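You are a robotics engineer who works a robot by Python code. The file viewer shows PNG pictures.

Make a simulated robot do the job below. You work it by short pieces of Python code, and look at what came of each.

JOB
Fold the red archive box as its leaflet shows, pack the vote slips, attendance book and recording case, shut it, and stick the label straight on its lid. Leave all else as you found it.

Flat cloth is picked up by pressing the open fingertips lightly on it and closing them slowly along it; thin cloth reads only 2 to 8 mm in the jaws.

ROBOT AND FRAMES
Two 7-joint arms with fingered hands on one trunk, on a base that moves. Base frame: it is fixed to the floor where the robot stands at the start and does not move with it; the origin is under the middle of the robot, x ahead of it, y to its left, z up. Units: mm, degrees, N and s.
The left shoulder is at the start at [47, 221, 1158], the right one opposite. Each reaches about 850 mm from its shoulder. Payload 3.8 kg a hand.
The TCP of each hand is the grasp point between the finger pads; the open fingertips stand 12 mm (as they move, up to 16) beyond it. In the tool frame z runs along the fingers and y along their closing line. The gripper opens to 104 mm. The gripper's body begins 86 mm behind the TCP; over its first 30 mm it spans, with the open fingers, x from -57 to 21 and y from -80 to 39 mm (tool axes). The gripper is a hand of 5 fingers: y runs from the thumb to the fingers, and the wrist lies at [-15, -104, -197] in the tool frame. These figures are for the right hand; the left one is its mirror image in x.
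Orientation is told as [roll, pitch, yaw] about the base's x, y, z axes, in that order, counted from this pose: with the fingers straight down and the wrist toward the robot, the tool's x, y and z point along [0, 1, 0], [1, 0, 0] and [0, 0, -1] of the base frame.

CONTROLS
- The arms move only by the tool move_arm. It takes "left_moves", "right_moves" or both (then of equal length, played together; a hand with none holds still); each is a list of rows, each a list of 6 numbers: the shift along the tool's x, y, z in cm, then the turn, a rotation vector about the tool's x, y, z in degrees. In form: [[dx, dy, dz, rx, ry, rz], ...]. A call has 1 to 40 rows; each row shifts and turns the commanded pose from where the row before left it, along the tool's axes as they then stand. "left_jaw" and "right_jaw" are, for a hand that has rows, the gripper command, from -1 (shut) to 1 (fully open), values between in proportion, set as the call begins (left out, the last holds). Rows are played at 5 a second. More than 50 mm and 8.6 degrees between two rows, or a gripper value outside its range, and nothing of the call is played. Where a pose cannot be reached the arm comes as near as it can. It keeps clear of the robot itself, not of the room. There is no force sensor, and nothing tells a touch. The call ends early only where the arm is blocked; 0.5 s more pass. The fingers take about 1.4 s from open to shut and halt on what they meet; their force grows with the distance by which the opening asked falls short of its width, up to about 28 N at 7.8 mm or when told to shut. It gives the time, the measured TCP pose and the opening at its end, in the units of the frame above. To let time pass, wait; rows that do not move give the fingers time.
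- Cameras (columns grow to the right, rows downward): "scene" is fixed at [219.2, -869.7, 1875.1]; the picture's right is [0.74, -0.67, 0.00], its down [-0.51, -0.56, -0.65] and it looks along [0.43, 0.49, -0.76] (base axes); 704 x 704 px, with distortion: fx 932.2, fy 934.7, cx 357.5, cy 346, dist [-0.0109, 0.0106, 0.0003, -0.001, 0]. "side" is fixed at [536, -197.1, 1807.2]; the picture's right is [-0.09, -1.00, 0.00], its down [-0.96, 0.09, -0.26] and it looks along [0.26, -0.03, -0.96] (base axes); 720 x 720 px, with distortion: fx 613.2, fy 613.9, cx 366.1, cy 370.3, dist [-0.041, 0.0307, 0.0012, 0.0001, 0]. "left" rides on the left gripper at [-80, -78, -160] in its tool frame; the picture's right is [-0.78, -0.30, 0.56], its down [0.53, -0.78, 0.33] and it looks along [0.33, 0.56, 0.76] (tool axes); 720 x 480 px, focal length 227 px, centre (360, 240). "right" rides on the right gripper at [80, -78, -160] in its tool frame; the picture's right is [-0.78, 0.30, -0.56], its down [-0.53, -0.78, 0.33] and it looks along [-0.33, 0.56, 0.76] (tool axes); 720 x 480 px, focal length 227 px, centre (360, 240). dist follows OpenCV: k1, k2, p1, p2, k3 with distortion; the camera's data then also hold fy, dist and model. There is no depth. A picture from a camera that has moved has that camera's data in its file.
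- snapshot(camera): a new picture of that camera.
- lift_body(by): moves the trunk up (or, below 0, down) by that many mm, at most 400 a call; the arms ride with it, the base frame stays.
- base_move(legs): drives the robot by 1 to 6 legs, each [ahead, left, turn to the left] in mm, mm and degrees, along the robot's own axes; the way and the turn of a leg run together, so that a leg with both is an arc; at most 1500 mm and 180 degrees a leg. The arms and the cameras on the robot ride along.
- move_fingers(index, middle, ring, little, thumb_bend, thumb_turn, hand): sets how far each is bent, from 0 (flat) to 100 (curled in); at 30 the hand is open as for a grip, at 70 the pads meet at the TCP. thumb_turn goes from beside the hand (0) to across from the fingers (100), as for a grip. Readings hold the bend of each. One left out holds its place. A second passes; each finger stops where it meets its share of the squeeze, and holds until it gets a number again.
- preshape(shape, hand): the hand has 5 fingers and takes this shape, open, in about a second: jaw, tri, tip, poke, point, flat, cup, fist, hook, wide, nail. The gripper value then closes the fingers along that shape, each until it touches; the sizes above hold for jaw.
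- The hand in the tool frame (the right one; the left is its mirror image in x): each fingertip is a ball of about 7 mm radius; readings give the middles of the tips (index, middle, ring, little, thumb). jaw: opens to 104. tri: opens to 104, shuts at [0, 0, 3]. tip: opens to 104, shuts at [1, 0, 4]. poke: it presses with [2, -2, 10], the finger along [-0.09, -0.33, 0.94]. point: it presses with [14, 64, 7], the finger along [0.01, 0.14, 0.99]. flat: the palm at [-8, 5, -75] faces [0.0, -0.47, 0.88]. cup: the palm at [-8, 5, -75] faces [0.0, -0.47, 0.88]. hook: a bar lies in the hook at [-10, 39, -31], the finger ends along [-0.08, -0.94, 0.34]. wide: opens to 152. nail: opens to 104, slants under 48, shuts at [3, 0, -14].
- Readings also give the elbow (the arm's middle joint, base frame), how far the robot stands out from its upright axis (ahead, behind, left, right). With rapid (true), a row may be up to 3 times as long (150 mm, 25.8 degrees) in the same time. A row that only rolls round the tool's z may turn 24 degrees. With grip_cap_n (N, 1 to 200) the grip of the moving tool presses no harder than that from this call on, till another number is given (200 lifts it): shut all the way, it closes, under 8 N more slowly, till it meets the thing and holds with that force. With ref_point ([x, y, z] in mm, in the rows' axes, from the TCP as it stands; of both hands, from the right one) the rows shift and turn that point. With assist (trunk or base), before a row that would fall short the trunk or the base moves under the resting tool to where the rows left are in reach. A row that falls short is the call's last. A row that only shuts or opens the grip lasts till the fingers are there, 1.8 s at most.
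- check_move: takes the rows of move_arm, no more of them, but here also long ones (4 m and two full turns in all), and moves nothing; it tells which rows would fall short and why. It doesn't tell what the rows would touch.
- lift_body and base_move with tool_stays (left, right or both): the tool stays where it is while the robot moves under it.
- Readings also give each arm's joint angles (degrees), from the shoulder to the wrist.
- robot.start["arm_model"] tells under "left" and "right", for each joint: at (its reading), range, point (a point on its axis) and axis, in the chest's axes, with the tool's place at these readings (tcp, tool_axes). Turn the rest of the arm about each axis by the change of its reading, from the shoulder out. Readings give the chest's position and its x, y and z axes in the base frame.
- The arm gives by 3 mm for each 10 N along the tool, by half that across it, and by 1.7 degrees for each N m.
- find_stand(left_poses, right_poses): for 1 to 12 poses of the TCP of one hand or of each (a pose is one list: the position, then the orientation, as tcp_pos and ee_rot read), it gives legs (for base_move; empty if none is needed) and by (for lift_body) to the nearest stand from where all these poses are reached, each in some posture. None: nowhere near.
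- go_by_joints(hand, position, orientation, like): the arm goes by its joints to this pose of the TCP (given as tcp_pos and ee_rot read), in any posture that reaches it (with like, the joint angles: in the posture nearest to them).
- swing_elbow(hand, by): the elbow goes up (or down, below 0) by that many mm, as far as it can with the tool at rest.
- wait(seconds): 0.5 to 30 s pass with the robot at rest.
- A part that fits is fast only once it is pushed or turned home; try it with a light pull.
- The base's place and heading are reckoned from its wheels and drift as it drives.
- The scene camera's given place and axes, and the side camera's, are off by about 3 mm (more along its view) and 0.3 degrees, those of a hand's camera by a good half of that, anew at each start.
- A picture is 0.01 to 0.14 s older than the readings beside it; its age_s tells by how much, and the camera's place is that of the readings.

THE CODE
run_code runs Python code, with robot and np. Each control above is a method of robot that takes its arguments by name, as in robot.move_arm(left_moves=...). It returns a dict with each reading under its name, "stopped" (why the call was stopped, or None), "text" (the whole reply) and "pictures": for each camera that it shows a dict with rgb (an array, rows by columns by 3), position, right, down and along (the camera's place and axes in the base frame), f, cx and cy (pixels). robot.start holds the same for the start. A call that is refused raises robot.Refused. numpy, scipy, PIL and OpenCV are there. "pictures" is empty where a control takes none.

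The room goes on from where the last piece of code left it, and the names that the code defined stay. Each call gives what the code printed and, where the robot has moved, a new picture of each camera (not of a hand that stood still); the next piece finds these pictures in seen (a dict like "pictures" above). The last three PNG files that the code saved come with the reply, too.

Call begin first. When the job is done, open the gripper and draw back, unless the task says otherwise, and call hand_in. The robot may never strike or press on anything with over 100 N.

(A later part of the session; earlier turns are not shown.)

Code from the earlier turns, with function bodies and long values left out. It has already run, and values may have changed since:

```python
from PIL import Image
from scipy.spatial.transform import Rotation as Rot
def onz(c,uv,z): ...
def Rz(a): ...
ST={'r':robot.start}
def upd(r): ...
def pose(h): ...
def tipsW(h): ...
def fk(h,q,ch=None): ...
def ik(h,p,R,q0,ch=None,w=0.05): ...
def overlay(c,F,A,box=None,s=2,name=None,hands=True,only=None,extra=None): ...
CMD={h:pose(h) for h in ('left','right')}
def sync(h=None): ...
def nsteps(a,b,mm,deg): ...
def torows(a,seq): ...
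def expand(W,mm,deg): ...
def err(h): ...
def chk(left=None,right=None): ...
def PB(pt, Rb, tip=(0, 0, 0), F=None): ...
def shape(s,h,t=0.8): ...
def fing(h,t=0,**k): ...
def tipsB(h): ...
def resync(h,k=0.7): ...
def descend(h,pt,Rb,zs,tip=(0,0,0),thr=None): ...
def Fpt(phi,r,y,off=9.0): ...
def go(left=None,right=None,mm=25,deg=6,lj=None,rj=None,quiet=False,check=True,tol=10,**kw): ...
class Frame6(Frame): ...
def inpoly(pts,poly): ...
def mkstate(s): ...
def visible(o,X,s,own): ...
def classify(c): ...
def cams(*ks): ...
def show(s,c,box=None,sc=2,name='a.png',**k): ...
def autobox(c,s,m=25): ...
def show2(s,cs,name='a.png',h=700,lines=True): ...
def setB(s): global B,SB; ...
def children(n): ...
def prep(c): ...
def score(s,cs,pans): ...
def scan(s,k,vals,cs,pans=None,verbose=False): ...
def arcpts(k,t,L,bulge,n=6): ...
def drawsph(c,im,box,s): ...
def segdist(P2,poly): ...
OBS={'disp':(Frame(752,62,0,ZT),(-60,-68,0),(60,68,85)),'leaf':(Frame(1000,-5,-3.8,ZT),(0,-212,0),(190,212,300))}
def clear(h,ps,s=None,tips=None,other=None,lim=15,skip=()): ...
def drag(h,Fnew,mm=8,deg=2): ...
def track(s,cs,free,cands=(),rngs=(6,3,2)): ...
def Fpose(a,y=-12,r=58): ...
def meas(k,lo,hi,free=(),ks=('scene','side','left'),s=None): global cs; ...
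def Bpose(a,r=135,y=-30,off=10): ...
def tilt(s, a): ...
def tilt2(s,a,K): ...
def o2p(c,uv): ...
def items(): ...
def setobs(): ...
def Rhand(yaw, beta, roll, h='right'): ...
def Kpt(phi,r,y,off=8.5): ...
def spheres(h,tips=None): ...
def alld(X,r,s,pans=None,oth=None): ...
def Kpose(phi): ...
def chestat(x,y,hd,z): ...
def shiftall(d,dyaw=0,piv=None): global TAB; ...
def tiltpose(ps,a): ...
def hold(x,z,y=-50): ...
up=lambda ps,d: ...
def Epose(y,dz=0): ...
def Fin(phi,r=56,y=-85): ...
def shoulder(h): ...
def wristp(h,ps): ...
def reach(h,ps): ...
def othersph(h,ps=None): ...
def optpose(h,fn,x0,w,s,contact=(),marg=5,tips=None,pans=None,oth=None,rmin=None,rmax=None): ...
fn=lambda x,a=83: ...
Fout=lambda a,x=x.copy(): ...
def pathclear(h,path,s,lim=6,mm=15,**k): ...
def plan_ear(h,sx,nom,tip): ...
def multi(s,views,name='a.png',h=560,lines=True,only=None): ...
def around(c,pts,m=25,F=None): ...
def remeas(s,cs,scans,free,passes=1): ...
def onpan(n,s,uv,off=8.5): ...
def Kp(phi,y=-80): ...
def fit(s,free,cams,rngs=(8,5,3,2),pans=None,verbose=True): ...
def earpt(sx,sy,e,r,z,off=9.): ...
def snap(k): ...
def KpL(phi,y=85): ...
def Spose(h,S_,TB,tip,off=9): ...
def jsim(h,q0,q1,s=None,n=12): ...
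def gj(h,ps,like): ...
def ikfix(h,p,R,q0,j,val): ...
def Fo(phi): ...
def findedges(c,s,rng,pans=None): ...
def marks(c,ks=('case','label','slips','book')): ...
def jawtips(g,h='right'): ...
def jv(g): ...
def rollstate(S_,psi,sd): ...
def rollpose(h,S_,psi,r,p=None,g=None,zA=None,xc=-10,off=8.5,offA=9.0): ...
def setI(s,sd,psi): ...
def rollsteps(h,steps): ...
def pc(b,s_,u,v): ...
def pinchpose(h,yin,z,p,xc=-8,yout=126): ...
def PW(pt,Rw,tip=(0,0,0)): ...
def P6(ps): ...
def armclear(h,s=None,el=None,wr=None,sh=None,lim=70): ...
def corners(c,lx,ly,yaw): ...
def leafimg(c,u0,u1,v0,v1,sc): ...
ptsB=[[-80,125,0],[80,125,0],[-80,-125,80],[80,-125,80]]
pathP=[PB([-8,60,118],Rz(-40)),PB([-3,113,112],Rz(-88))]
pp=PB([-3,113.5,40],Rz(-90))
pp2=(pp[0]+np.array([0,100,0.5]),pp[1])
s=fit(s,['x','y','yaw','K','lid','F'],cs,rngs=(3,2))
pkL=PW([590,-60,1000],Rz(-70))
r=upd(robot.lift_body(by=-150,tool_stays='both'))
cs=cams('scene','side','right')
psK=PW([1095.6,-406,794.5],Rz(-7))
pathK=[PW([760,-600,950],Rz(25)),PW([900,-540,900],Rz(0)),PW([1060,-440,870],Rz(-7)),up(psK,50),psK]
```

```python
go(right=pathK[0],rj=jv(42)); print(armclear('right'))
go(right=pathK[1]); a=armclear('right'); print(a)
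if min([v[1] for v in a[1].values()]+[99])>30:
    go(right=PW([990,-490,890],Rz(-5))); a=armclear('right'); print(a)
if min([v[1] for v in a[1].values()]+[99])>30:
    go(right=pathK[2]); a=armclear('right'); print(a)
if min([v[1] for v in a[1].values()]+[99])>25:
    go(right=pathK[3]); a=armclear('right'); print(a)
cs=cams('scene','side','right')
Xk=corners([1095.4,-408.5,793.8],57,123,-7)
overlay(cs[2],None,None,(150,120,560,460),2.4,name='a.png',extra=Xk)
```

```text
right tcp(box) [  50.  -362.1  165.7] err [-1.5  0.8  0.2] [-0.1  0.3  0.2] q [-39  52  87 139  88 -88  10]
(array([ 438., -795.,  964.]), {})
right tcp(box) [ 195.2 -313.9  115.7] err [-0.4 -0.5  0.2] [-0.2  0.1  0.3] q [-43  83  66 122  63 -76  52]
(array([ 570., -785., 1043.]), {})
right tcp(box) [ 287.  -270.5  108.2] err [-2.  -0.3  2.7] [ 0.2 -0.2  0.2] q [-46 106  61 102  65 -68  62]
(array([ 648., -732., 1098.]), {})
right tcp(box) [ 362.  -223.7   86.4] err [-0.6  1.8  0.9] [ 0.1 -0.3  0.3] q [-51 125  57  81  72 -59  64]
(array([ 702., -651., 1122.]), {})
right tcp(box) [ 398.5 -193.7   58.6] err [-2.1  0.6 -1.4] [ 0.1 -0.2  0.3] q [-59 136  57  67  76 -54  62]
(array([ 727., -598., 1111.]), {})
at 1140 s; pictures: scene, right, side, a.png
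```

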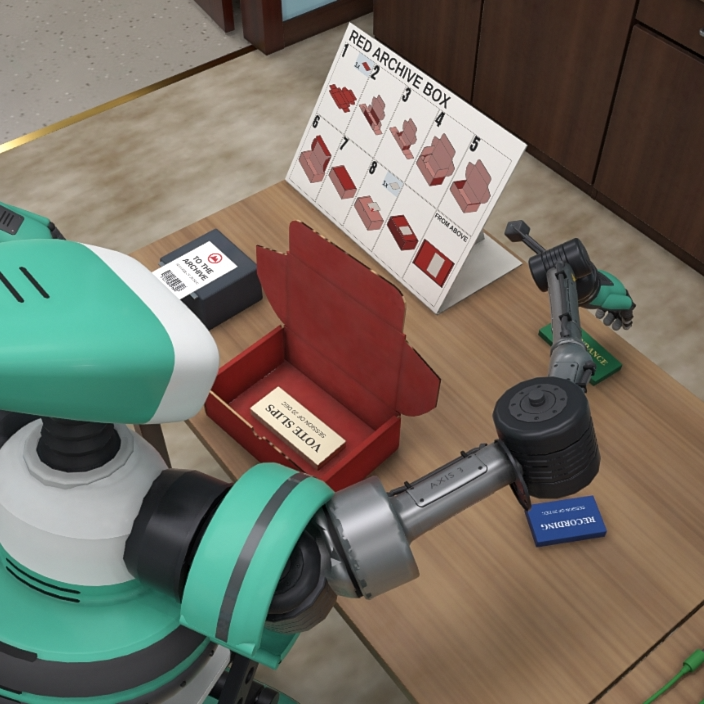

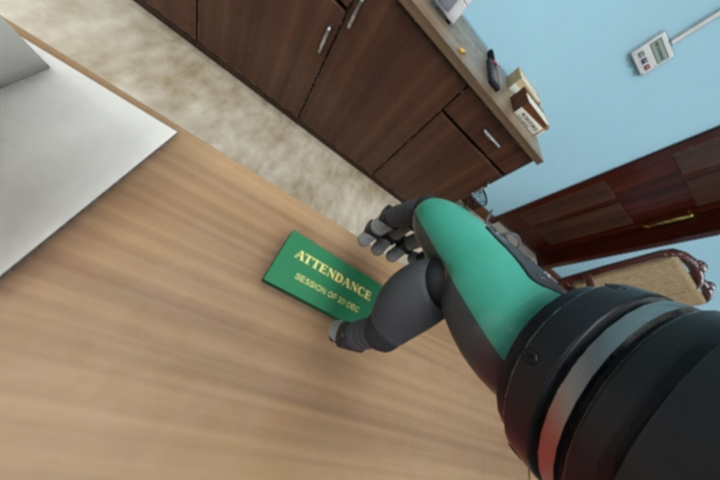

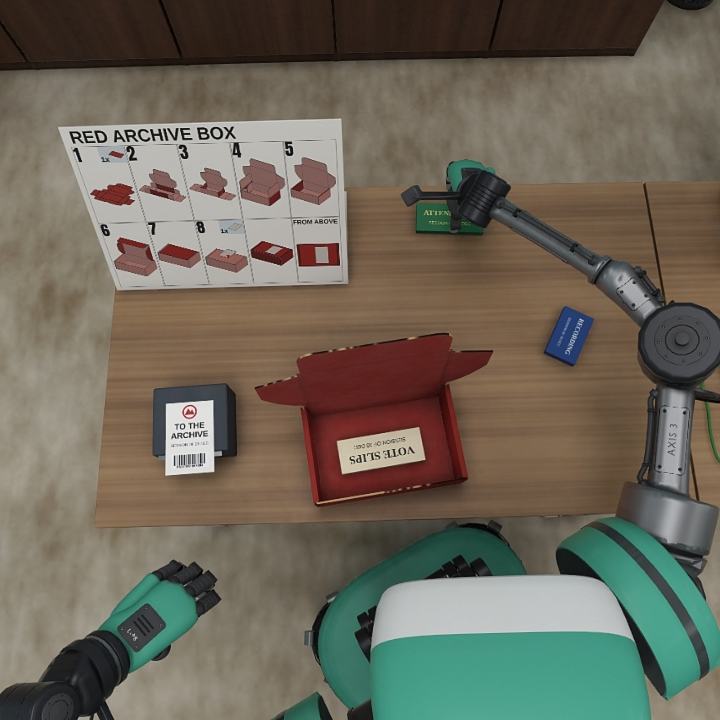

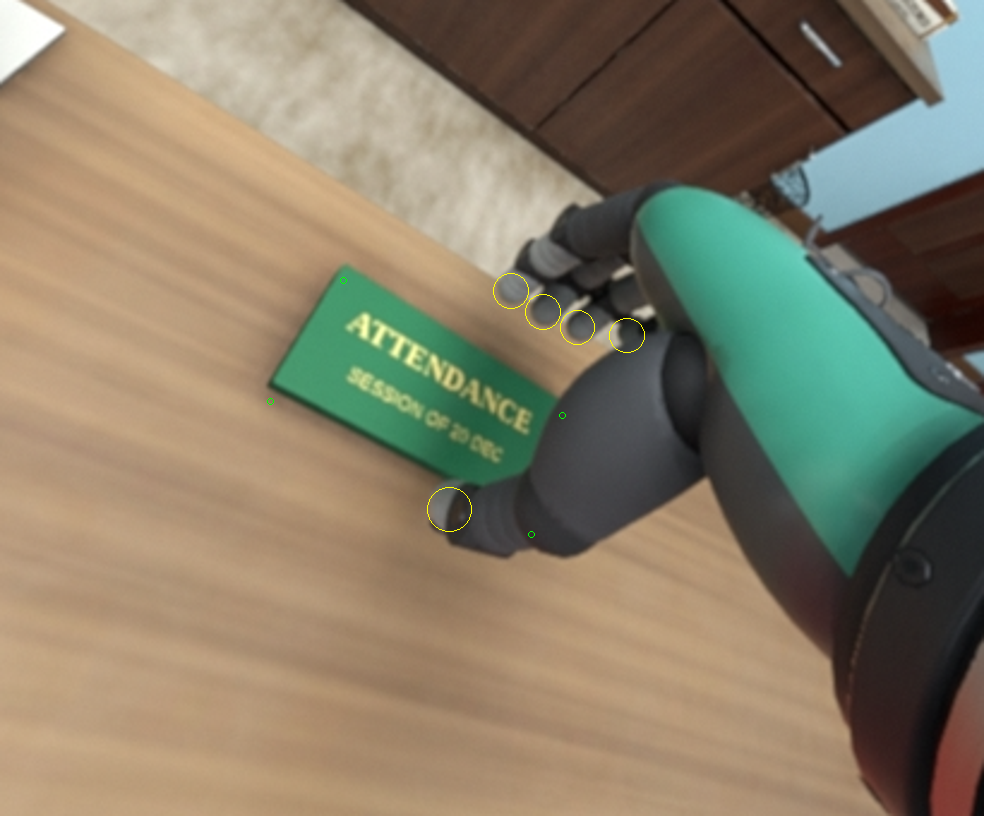

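```python
c1=snap('right')
for uv in [(346,265),(270,381)]:
    p=pc((150,120),2.4,*uv); print([np.round(onz(c1,p,z),1) for z in (790,794,798)])
print(Xk)
go(right=PW([1100,-406,818],Rz(-7)),mm=10); upd(robot.wait(seconds=0.5))
c2=snap('right')
a=overlay(c1,None,None,(230,190,410,350),5,extra=Xk); b=overlay(c2,None,None,(230,190,410,350),5,extra=Xk)
o=Image.new('RGB',(1800,800)); o.paste(a,(0,0)); o.paste(b,(900,0)); o.save('a.png')
```

```text
[array([1140.2, -350. ,  790. ]), array([1138. , -349.4,  794. ]), array([1135.8, -348.8,  798. ])]
[array([1082.6, -341.4,  790. ]), array([1081.5, -340.9,  794. ]), array([1080.4, -340.5,  798. ])]
[[1131.2 -350.9  793.8]
 [1116.2 -473.   793.8]
 [1059.6 -466.1  793.8]
 [1074.6 -344.   793.8]]
right tcp(box) [ 404.4 -192.9   33.1] err [-0.6  1.7 -0.4] [ 0.  -0.3  0.3] q [-62 137  57  64  76 -51  63]
at 1142 s; pictures: scene, right, side, a.png
```

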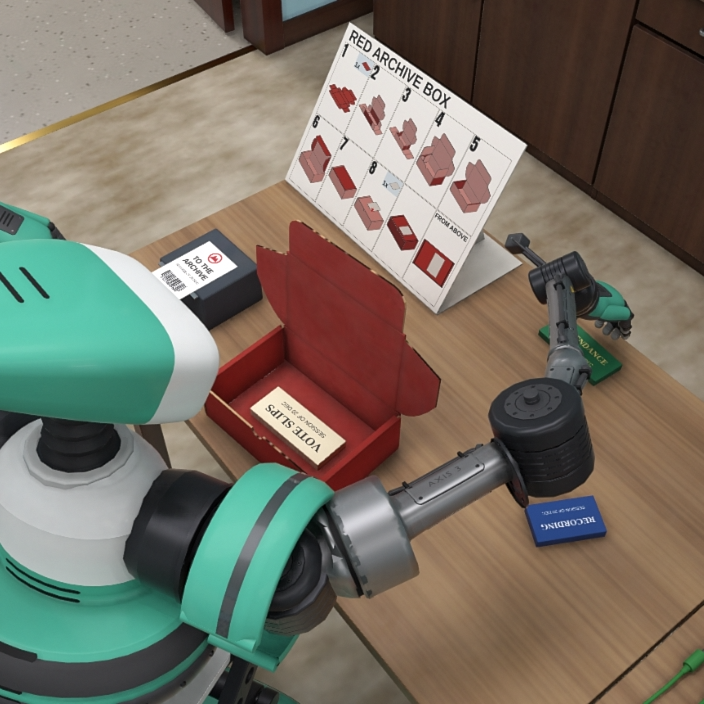

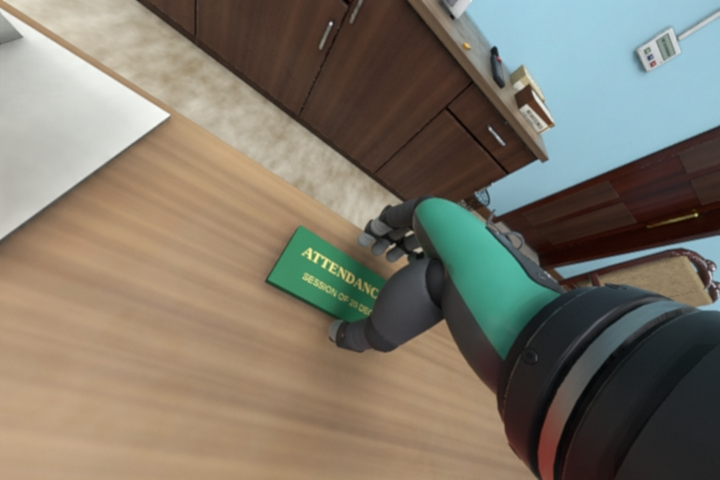

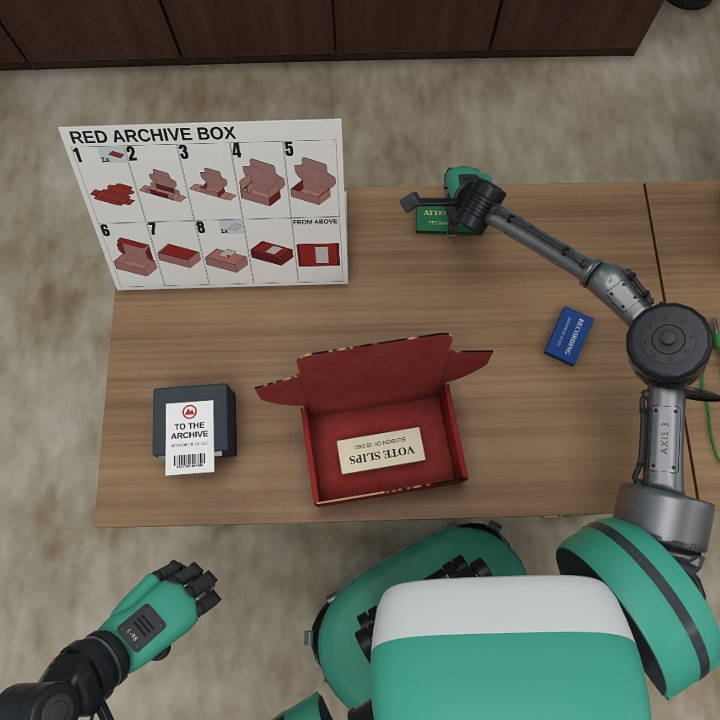

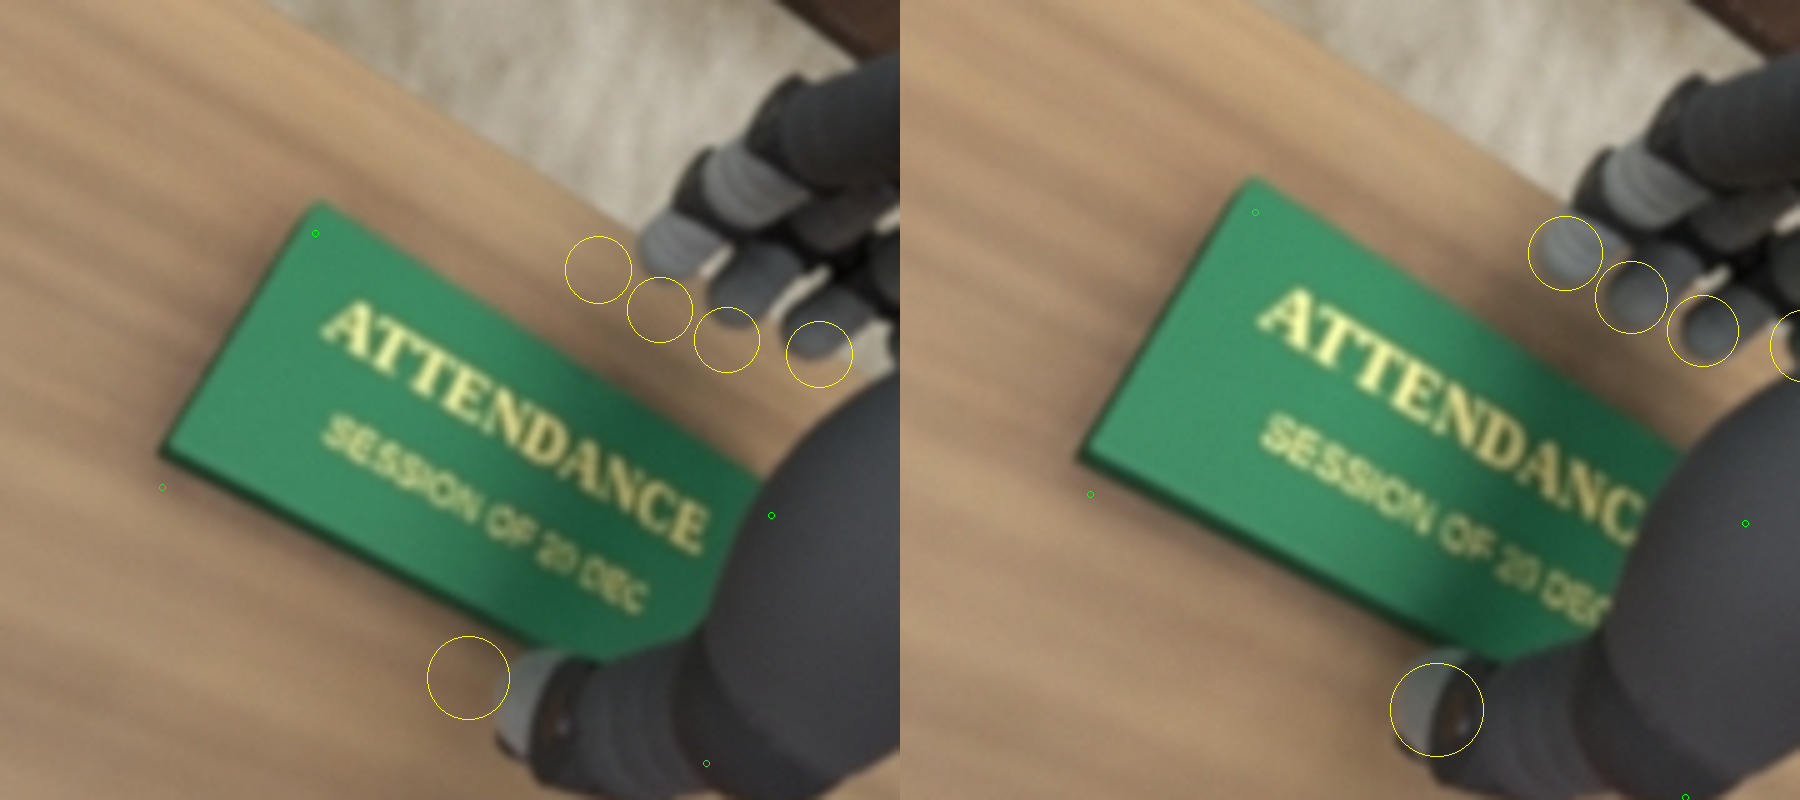

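```python
Rk=Rz(-7)
for z in (803,798,795.5,793.5):
    go(right=PW([1102.8,-404,z],Rk),mm=5,quiet=True); e=err('right')[0]; print(z,e,tipsW('right')[:,2])
    if e[2]>1.5: break
zk=pose('right')[0][2]
r=upd(robot.move_arm(right_moves=[[0]*6]*2,right_jaw=-1,grip_cap_n=16)); upd(robot.wait(seconds=0.8))
print(ST['r']['right_finger_gap'],err('right'),tipsW('right')); zk=pose('right')[0][2]
go(right=PW([1102.8,-404,812],Rk),mm=8); print(ST['r']['right_finger_gap'])
cs=cams('scene','side','right')
overlay(cs[2],None,None,(230,190,450,370),4,name='a.png',extra=Xk+[7,3,812-zk])
```

```text
803 [-1.2  0.1  2. ] [801.5 801.6 804.8 818.5 801.5]
0.0 (array([-1.6,  1.7,  2.5]), array([ 0.1, -0.3,  0.3])) [[1106.1 -397.1  800.2]
 [1105.  -413.4  801.6]
 [1101.9 -429.7  804.6]
 [1101.6 -446.   818.2]
 [1093.1 -401.4  801.6]]
right tcp(box) [ 406.  -192.4   29. ] err [-1.9  0.4  1.5] [ 0.  -0.3  0.3] q [-63 138  57  63  76 -51  63]
0.0
at 1147 s; pictures: scene, right, side, a.png
```

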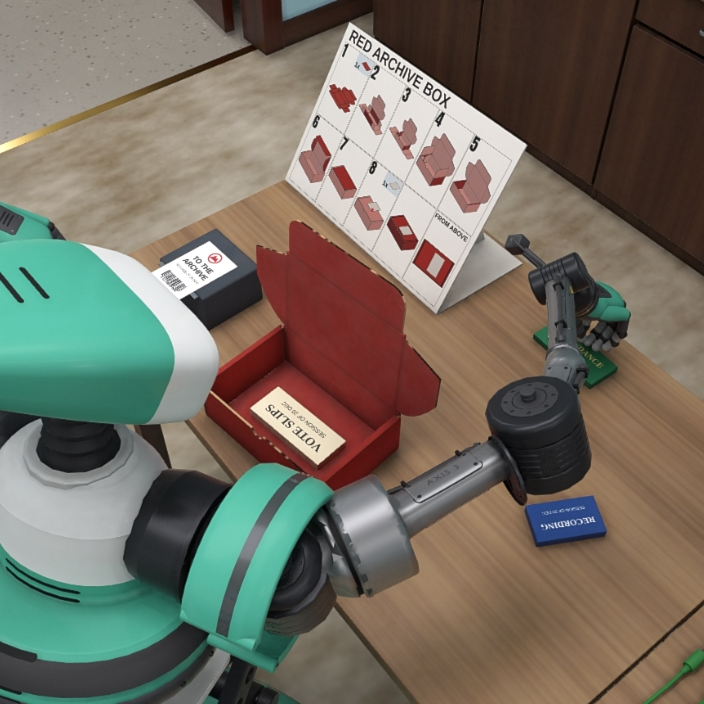

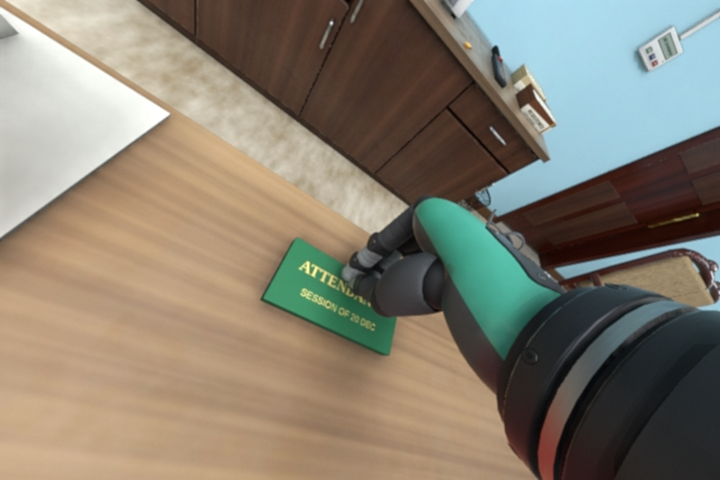

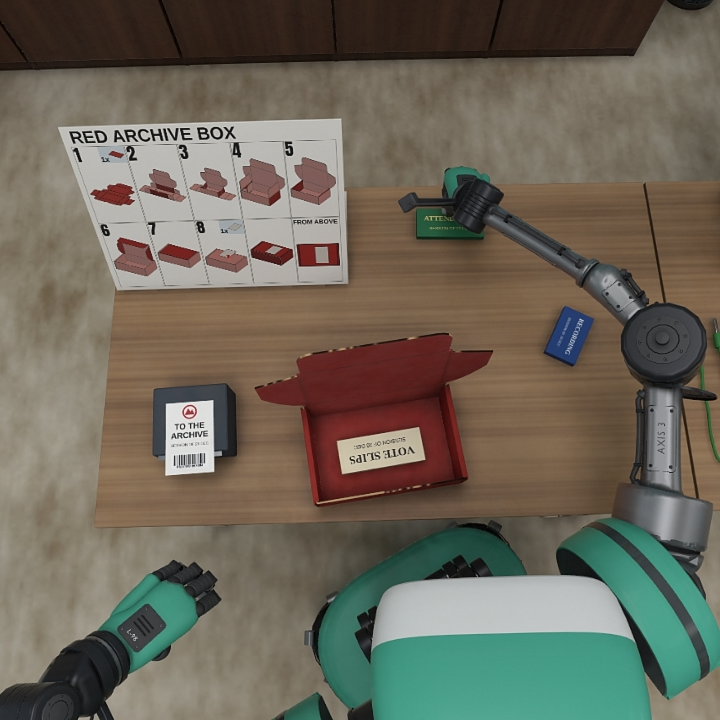

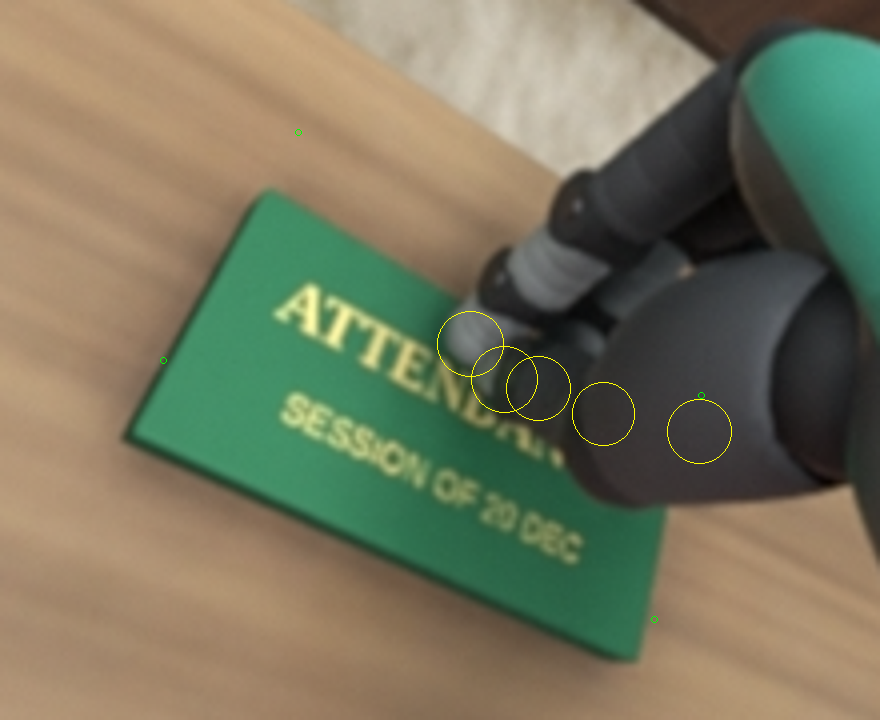

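```python
c1=cs[2]
pts_=[onz(c1,pc((230,190),4,*uv),794) for uv in [(268,188),(134,432),(636,648)]]
print(np.round(pts_,1))
e=pts_[1]-pts_[2]; yawk=np.degrees(np.arctan2(-e[0],e[1])); ck=(pts_[0]+pts_[2])/2; print(ck,yawk,np.linalg.norm(e),np.linalg.norm(pts_[0]-pts_[1]))
Rk=Rz(yawk); tk=ck+Rk@np.array([0.8,2,0])
go(right=PW([tk[0],tk[1],818],Rk),rj=jv(43),mm=8); upd(robot.wait(seconds=1.0))
for z in (803,797,793.5):
    go(right=PW([tk[0],tk[1],z],Rk),mm=5,quiet=True); e=err('right')[0]; print(z,e,tipsW('right')[:,2])
Xk=corners(ck,57,123,yawk)
overlay(snap('right'),None,None,(230,190,450,370),4,name='a.png',extra=Xk)
```

```text
[[1125.9 -347.5  794. ]
 [1069.4 -342.1  794. ]
 [1060.5 -463.9  794. ]]
[1093.2 -405.7  794. ] -4.182905499480725 122.08247874739953 56.737964378009465
right tcp(box) [ 398.6 -191.    34.4] err [-0.7  0.9  0.9] [ 0.2 -0.3 -0. ] q [-61 136  56  67  76 -50  62]
803 [-2.1  0.7 -0.2] [798.8 799.4 803.4 815.8 800.1]
797 [-0.8  2.  -1.7] [791.3 791.9 795.9 808.4 792.6]
793.5 [-2.4  3.  -0.5] [788.9 789.6 793.6 806.1 790.4]
at 1151 s; pictures: scene, right, side, a.png
```

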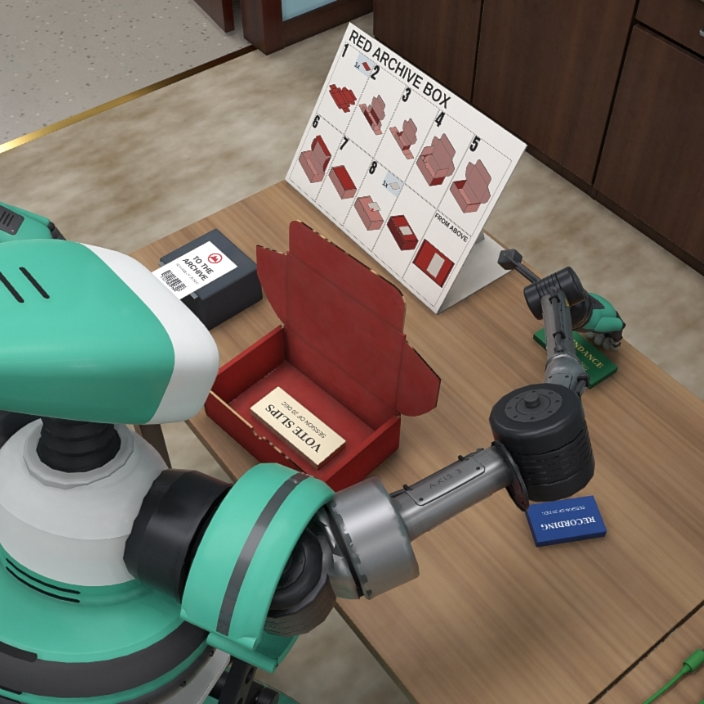

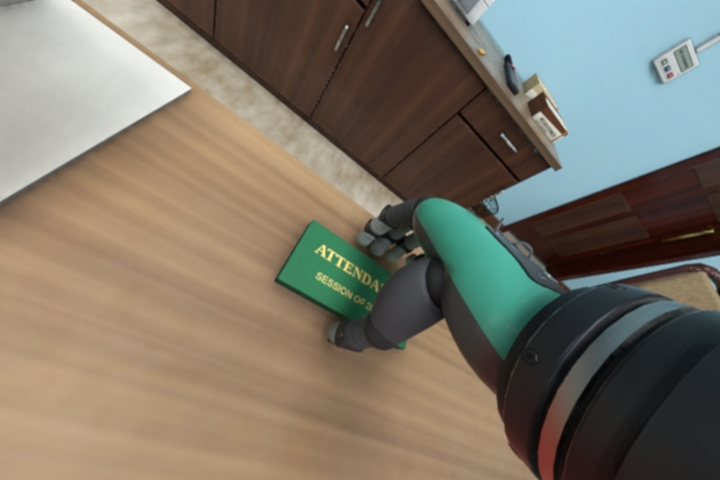

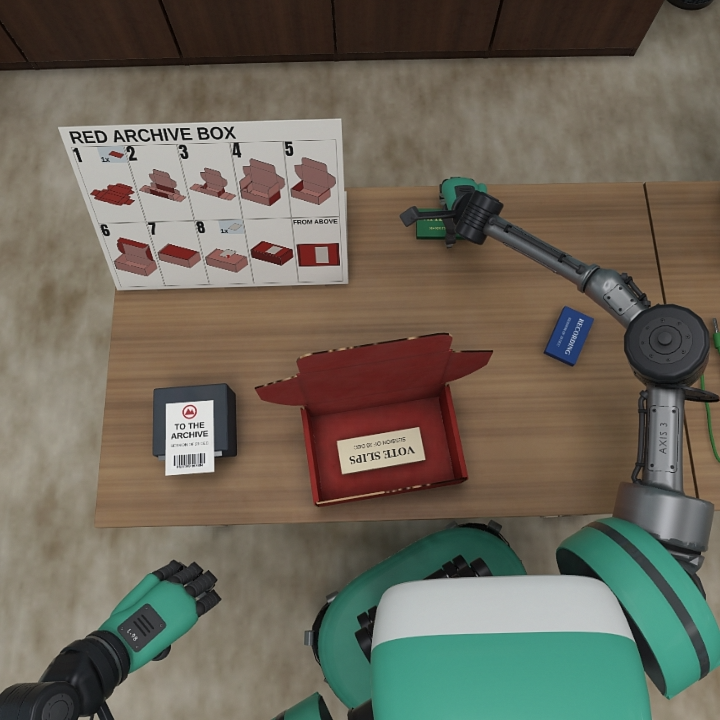

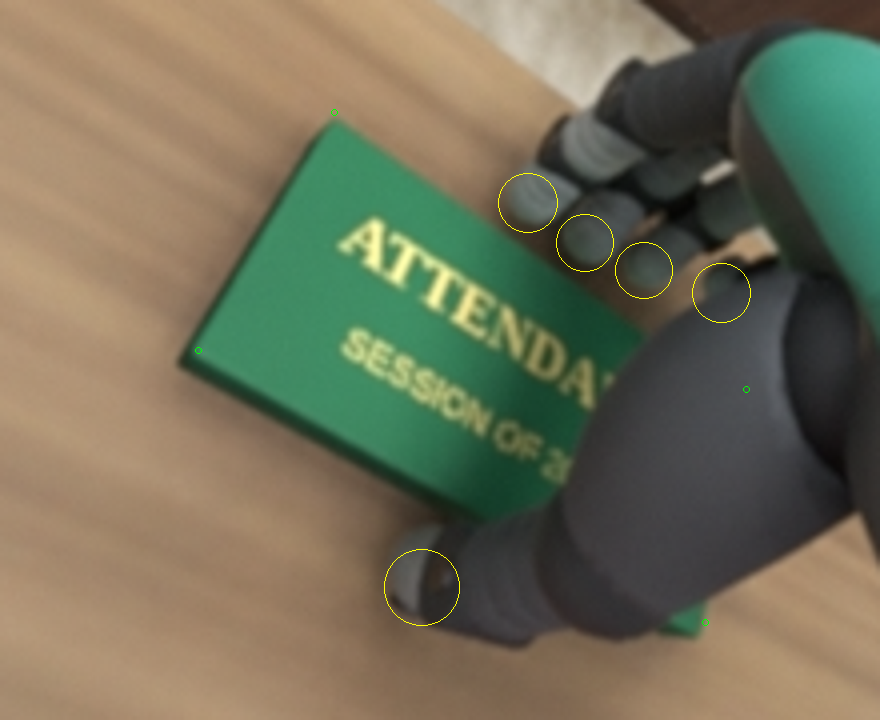

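```python
r=upd(robot.move_arm(right_moves=[[0]*6]*2,right_jaw=-1,grip_cap_n=16)); upd(robot.wait(seconds=0.8))
print(ST['r']['right_finger_gap'],err('right'),tipsW('right')); pk0=pose('right'); zk=pk0[0][2]
go(right=PW([tk[0],tk[1],812],Rk),mm=6); print(ST['r']['right_finger_gap'],pk0[0]-ck)
cs=cams('scene','side','right')
overlay(cs[2],None,None,(230,190,450,370),4,name='a.png',extra=Xk+(pose('right')[0]-pk0[0]))
```

```text
51.0 (array([-2.2,  2.9, -0.5]), array([-0. , -0.1, -0. ])) [[1123.3 -397.4  788.8]
 [1122.2 -414.3  788.6]
 [1119.8 -431.4  793. ]
 [1129.  -446.2  805. ]
 [1056.1 -396.7  790.3]]
right tcp(box) [ 397.7 -189.7   27.3] err [-1.6  2.3 -0.2] [-0.  -0.1 -0. ] q [-62 136  56  67  76 -50  62]
51.0 [-1.5  4.7 -1. ]
at 1155 s; pictures: scene, right, side, a.png
```

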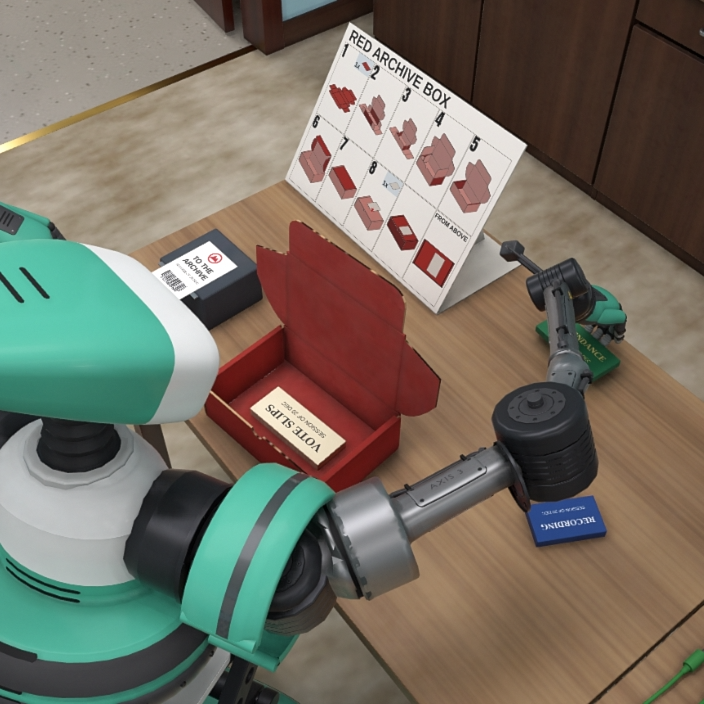

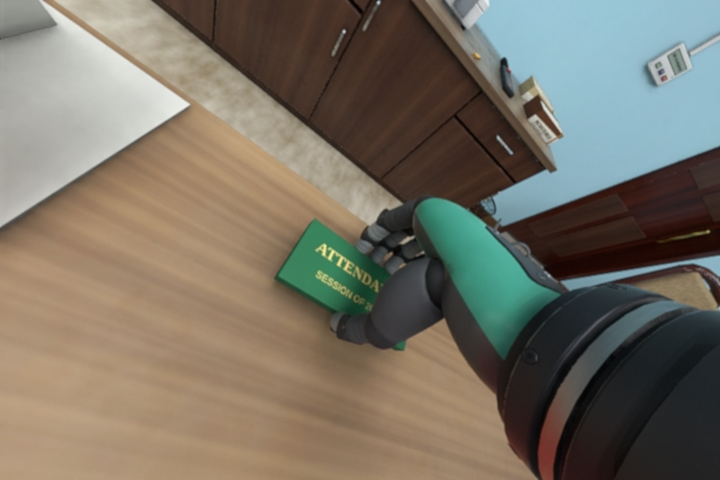

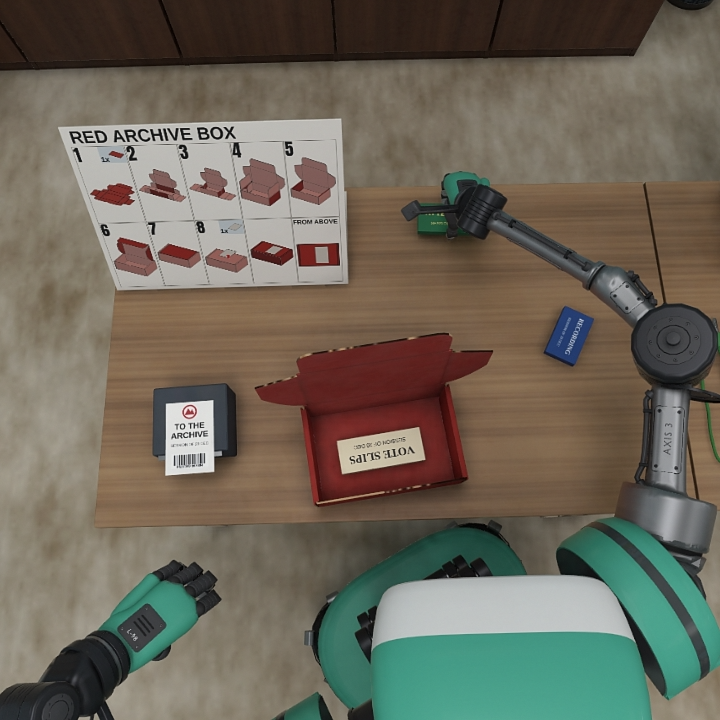

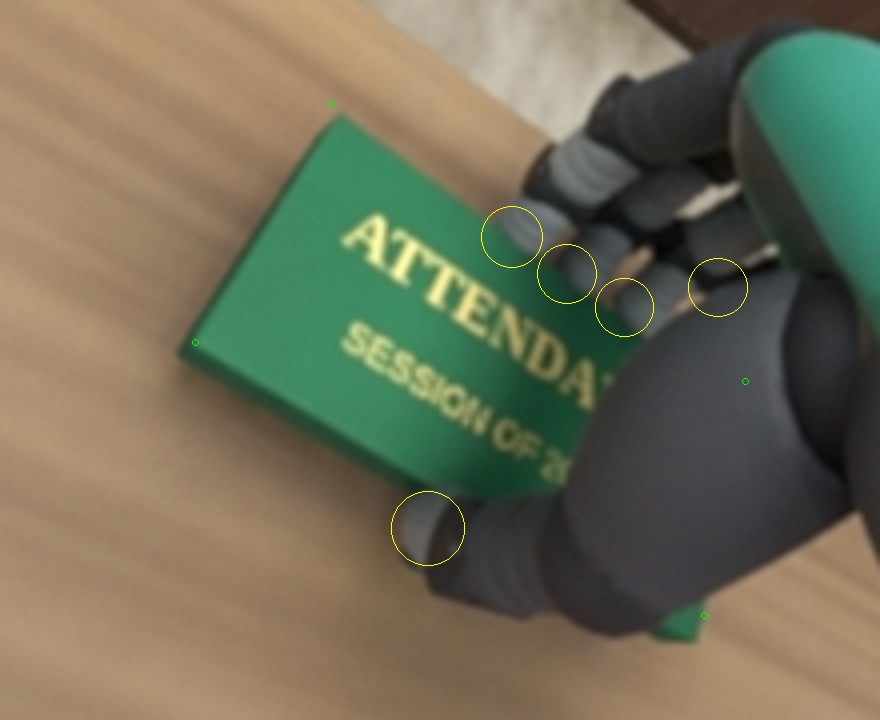

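```python
OBS.pop('book')
p1=[PW([1085,-412,865],Rk),PW([980,-520,880],Rz(-2)),PW([900,-560,885],Rz(0))]
pathclear('right',p1,SB,lim=40); go(right=p1,mm=18); print(armclear('right'))
r=upd(robot.lift_body(by=150,tool_stays='both')); print(r['text'].split('time_s')[0],r['chest position'],err('right'),r['right_joint angles'],r['right_finger_gap'],armclear('right'),r['left_joint angles'])
p2=[PW([780,-560,895],Rz(4)),PW([700,-490,900],Rz(4)),PB([-6,-150,112],Rz(0)),PB([-3,4,110],Rz(0)),PB([-1,4,60],Rz(0))]
pathclear('right',p2,SB,lim=30); chk(right=p2)
```

```text
path {'table': ('tip1', 29.2)} reach 353 550
right tcp(box) [ 192.3 -333.5  101.9] err [-1.8 -0.1  1.4] [-0.3 -0.2 -0.1] q [-33  78  55 123  60 -76  48]
(array([ 553., -790., 1019.]), {})
 [275.9, -354.8, 1223.9] (array([-1.6, -0.3,  0.9]), array([-0.3, -0.1, -0.1])) [-56.3, 98.3, 34.2, 107.2, 45.9, -44.9, 73.1] 50.2 (array([ 577., -776., 1230.]), {}) [28.8, 106.0, -36.3, 129.4, 128.3, -49.4, -60.6]
path {'dR': ('f1', 26.0), 'SR': ('tip1', 25.0), 'rR': ('tip0', 25.0), 'IR': ('tip0', 25.3), 'eKR': ('tip0', 30.0), 'lid': ('f1', 17.5), 'F': ('f4', 17.9), 'K': ('f1', 18.5)} reach 233 406
right hand would fall short: row 2, 3 (row 2: joint 4 at its end (1 is at the shoulder); short by 29.0 mm and 0.0 degrees; another posture of the arm reaches the last pose; with assist the robot looks for a place from which the rows are in reach)
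right fingertips at the last pose, as now bent (base frame): [[707.0, -230.0, 840.0], [709.0, -247.0, 840.0], [709.0, -263.0, 844.0], [721.0, -277.0, 856.0], [640.0, -242.0, 841.0]]
at 1162 s; pictures: scene, right, side
```

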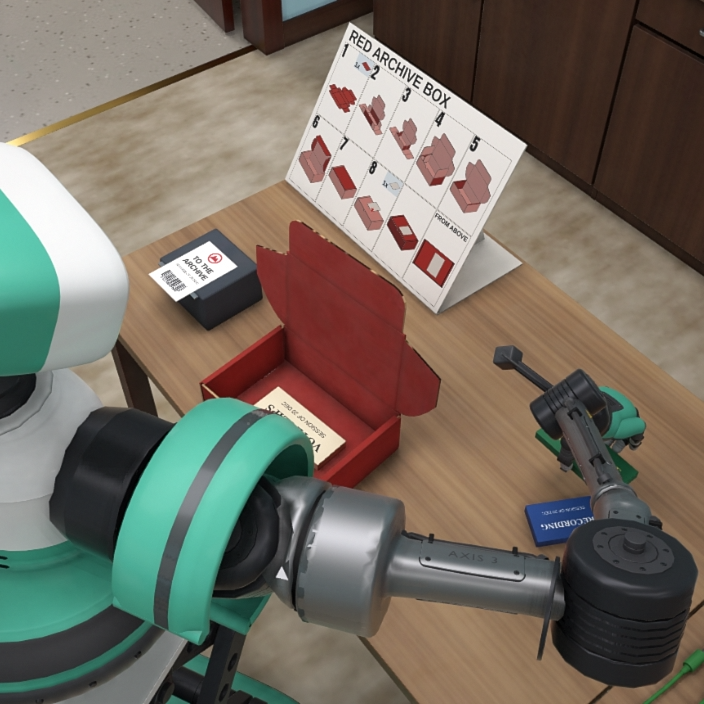

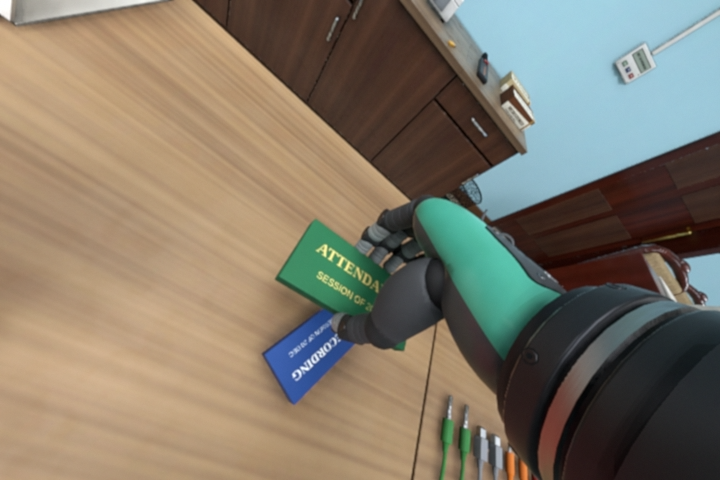

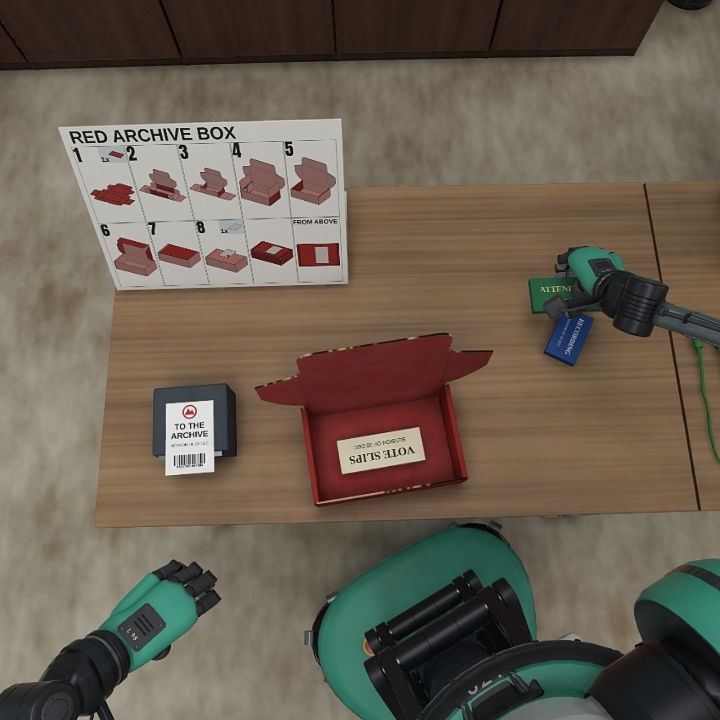

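```python
r=upd(robot.base_move(legs=[[0,0,-20]],tool_stays='right')); print(r['text'].split('time_s')[0],r['robot x, y, heading'],err('right'),r['right_joint angles'])
sync('left'); print(pose('left')[0])
r=upd(robot.lift_body(by=30,tool_stays='both')); print(r['text'].split('time_s')[0],r['chest position'],err('right'),r['right_joint angles'],r['right_finger_gap'],r['left_joint angles'])
p2=[PW([780,-560,890],Rz(12)),PW([700,-490,895],Rz(20)),PB([-6,-150,112],Rz(8)),PB([-3,4,110],Rz(0)),PB([-1,4,60],Rz(0))]
pathclear('right',p2,SB,lim=40); chk(right=p2)
```

```text
[285.2, -352.9, 4.5] (array([-2.7,  0.4,  0.2]), array([ 0.1, -0.2,  0.1])) [-67.7, 140.3, 37.9, 89.0, 59.9, -31.1, 78.7]
[586.4 -58.3 996.9]
 [269.9, -351.5, 1243.0] (array([-2.8,  0.7,  0.1]), array([ 0.1, -0.3,  0.1])) [-66.9, 145.9, 30.7, 86.9, 59.2, -25.8, 85.6] 49.7 [26.6, 103.4, -37.2, 128.2, 125.2, -48.5, -60.2]
path {'dR': ('f1', 25.2), 'eKR': ('tip1', 29.7), 'SR': ('tip1', 25.0), 'rR': ('tip1', 24.9), 'IR': ('tip0', 25.0), 'lid': ('f1', 17.5), 'eFR': ('tip4', 33.0), 'hand:f0': ('cam', 25.3), 'F': ('f4', 17.9), 'K': ('f1', 18.5)} reach 319 484
right hand would fall short: row 3, 4, 5 (row 3: joint 1, 2 at its end (1 is at the shoulder); short by 14.0 mm and 1.0 degrees; another posture of the arm reaches the last pose; with assist the robot looks for a place from which the rows are in reach)
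right fingertips at the last pose, as now bent (base frame): [[709.0, -229.0, 841.0], [710.0, -246.0, 841.0], [710.0, -262.0, 845.0], [722.0, -276.0, 857.0], [641.0, -240.0, 841.0]]
at 1167 s; pictures: scene, left, side
```

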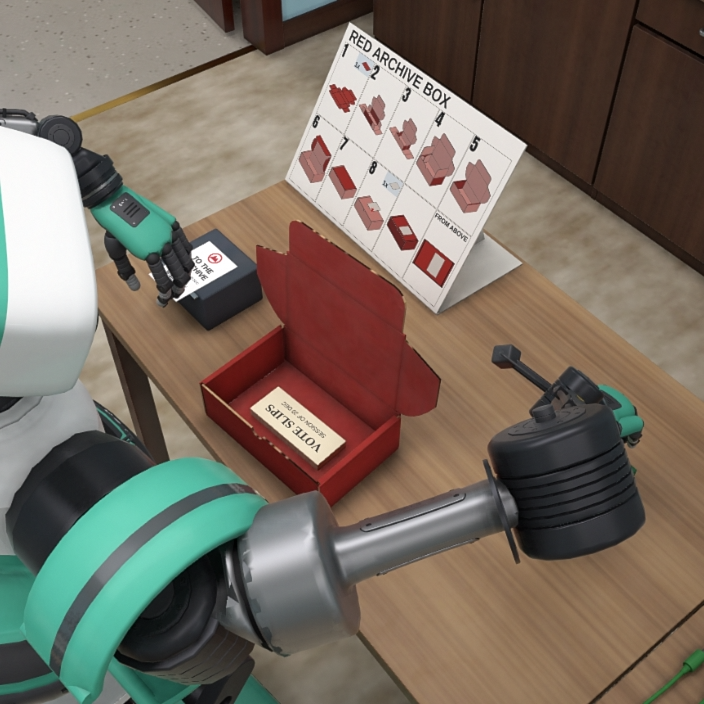

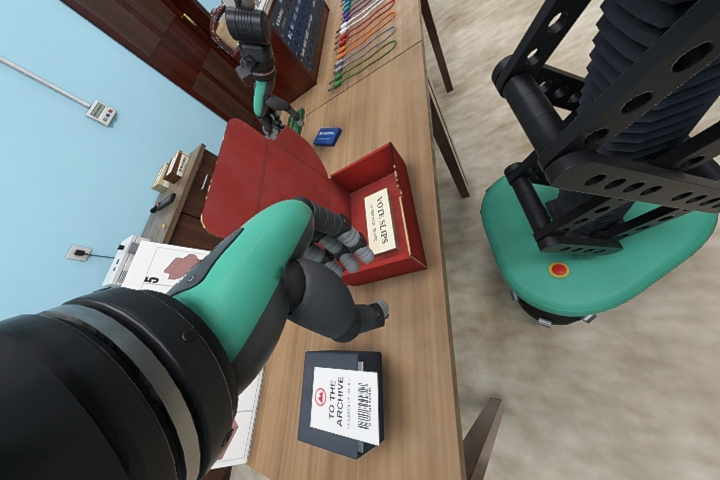

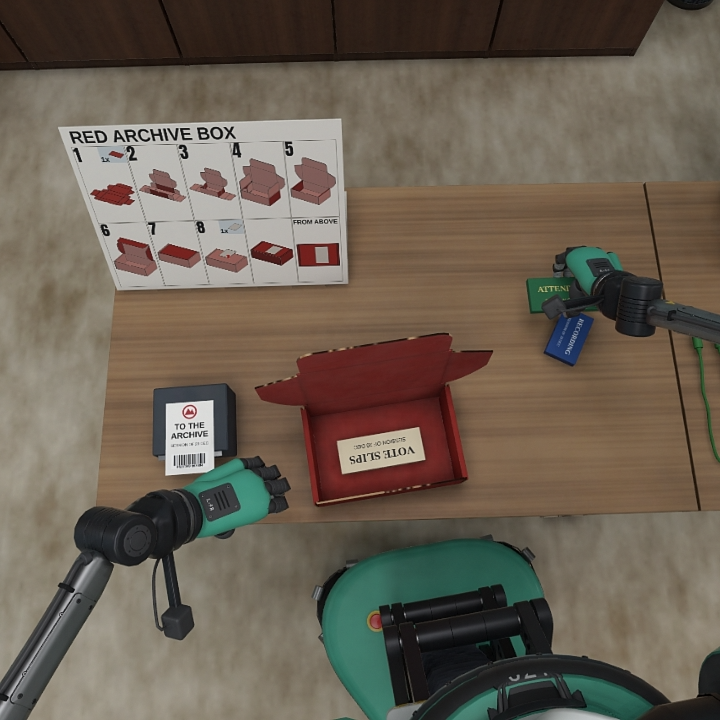

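```python
AM=robot.start['arm_model']['right']
AM=robot.start['arm_model']
for h in ('left','right'):
    p,R,pts_=fk(h,ST['r'][h+'_joint angles']); print(h,p-pose(h)[0],np.round(pts_[3]),ST['r'][h+'_elbow'])
def selfmotion(h,ps,q,n=30,step=6,sign=-1):
    q=np.array(q,float); out=[]
    prev=None
    for i in range(n):
        p0,R0_,pt0=fk(h,q); J=np.zeros((6,7))
        for j in range(7):
            d=q.copy(); d[j]+=0.01; p1,R1,_=fk(h,d); J[:,j]=np.r_[p1-p0,np.degrees(Rot.from_matrix(R1@R0_.T).as_rotvec())*3]/0.01
        v=np.linalg.svd(J)[2][-1]
        if prev is None:
            if (fk(h,q+v)[2][3][2]-pt0[3][2])*sign<0: v=-v
        elif v@prev<0: v=-v
        prev=v; q,e=ik(h,ps[0],ps[1],q+v*step); out.append((q.copy(),fk(h,q)[2][3],e))
    return out
for q,el,e in selfmotion('right',CMD['right'],ST['r']['right_joint angles'],n=16,step=12): print(np.round(q).astype(int),np.round(el),round(e,1))
print()
for q,el,e in selfmotion('left',CMD['left'],ST['r']['left_joint angles'],n=12,step=12): print(np.round(q).astype(int),np.round(el),round(e,1))
```

```text
left [ 0.  -0.2  2.6] [ 273.  160. 1296.] [274.7, 160.8, 1296.1]
right [0.  1.2 2.2] [ 581. -701. 1302.] [581.7, -701.2, 1301.2]
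[-64 145  27  90  56 -23  90] [ 575. -707. 1313.] 14.1
[-64 145  27  90  56 -23  90] [ 575. -707. 1313.] 14.1
[-64 145  27  90  56 -23  90] [ 575. -707. 1313.] 14.1
[-64 145  27  90  56 -23  90] [ 575. -707. 1313.] 14.1
[-64 145  27  90  56 -23  90] [ 575. -707. 1313.] 14.1
[-64 145  27  90  56 -23  90] [ 575. -707. 1313.] 14.1
[-64 145  27  90  56 -23  90] [ 575. -707. 1313.] 14.1
[-64 145  27  90  56 -23  90] [ 575. -707. 1313.] 14.1
[-64 145  27  90  56 -23  90] [ 575. -707. 1313.] 14.1
[-64 145  27  90  56 -23  90] [ 575. -707. 1313.] 14.1
[-64 145  27  90  56 -23  90] [ 575. -707. 1313.] 14.1
[-64 145  27  90  56 -23  90] [ 575. -707. 1313.] 14.1
[-64 145  27  90  56 -23  90] [ 575. -707. 1313.] 14.1
[-64 145  27  90  56 -23  90] [ 575. -707. 1313.] 14.1
[-64 145  27  90  56 -23  90] [ 575. -707. 1313.] 14.1
[-64 145  27  90  56 -23  90] [ 575. -707. 1313.] 14.1

[ 35 101 -45 128 122 -50 -59] [ 270.  162. 1283.] 0.0
[ 43 100 -52 128 120 -52 -57] [ 268.  163. 1273.] 0.0
[ 52  99 -60 128 119 -53 -56] [ 266.  163. 1265.] 0.0
[ 61  98 -68 128 118 -54 -56] [ 264.  164. 1258.] 0.0
[ 69  98 -76 128 117 -55 -55] [ 263.  164. 1252.] 0.0
[ 78  98 -85 128 116 -56 -54] [ 262.  164. 1246.] 0.0
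[ 87  98 -93 128 115 -57 -54] [ 261.  164. 1241.] 0.0
[  95   98 -101  128  114  -58  -53] [ 260.  164. 1235.] 0.0
[ 104   98 -109  128  113  -59  -53] [ 260.  163. 1229.] 0.0
[ 113   99 -117  128  112  -60  -52] [ 259.  163. 1222.] 0.0
[ 122   99 -125  128  110  -62  -52] [ 258.  162. 1214.] 0.0
[ 130  101 -133  128  109  -63  -51] [ 257.  161. 1205.] 0.0
at 1167 s; pictures: none, as the robot has not moved
```

```python
pa=[PW([830,-610,890],Rz(15)),PW([730,-660,890],Rz(35))]
pathclear('right',pa,SB,lim=40); chk(right=pa)
go(right=pa,mm=18); print(ST['r']['right_finger_gap'],armclear('right'))
for q,el,e in selfmotion('right',CMD['right'],ST['r']['right_joint angles'],n=14,step=12): print(np.round(q).astype(int),np.round(el),round(e,1))
```

```text
path {} reach 397 486
every row is in reach
right fingertips at the last pose, as now bent (base frame): [[750.0, -636.0, 886.0], [759.0, -650.0, 886.0], [768.0, -664.0, 890.0], [785.0, -670.0, 902.0], [697.0, -680.0, 886.0]]
right tcp(box) [  13.6 -418.7  106.1] err [-3.6  1.9  0.6] [-0.1 -0.4 -0. ] q [-34 124  -8 113  40   3  59]
49.7 (array([ 461., -802., 1351.]), {})
[-35 124  -8 112  32   4  68] [ 467. -804. 1349.] 0.0
[-35 124  -7 112  24   3  76] [ 465. -806. 1347.] 0.0
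[-34 123  -7 112  15   3  84] [ 463. -807. 1346.] 0.0
[-34 123  -7 112   6   3  92] [ 462. -809. 1344.] 0.0
[-34 122  -7 112  -2   3 101] [ 461. -810. 1343.] 0.0
[-34 122  -6 112 -11   3 109] [ 459. -811. 1342.] 0.0
[-34 121  -6 112 -20   3 117] [ 458. -813. 1340.] 0.0
[-34 121  -6 112 -28   3 126] [ 456. -814. 1338.] 0.0
[-34 120  -6 112 -37   4 134] [ 455. -816. 1336.] 0.0
[-34 119  -5 112 -46   4 142] [ 452. -818. 1334.] 0.0
[-33 118  -5 112 -55   5 150] [ 449. -821. 1330.] 0.0
[-33 116  -4 112 -63   6 158] [ 445. -825. 1325.] 0.0
[-33 114  -3 112 -72   9 165] [ 438. -831. 1316.] 0.0
[-32 109  -1 112 -80  12 170] [ 427. -839. 1301.] 0.0
at 1170 s; pictures: scene, right, side
```

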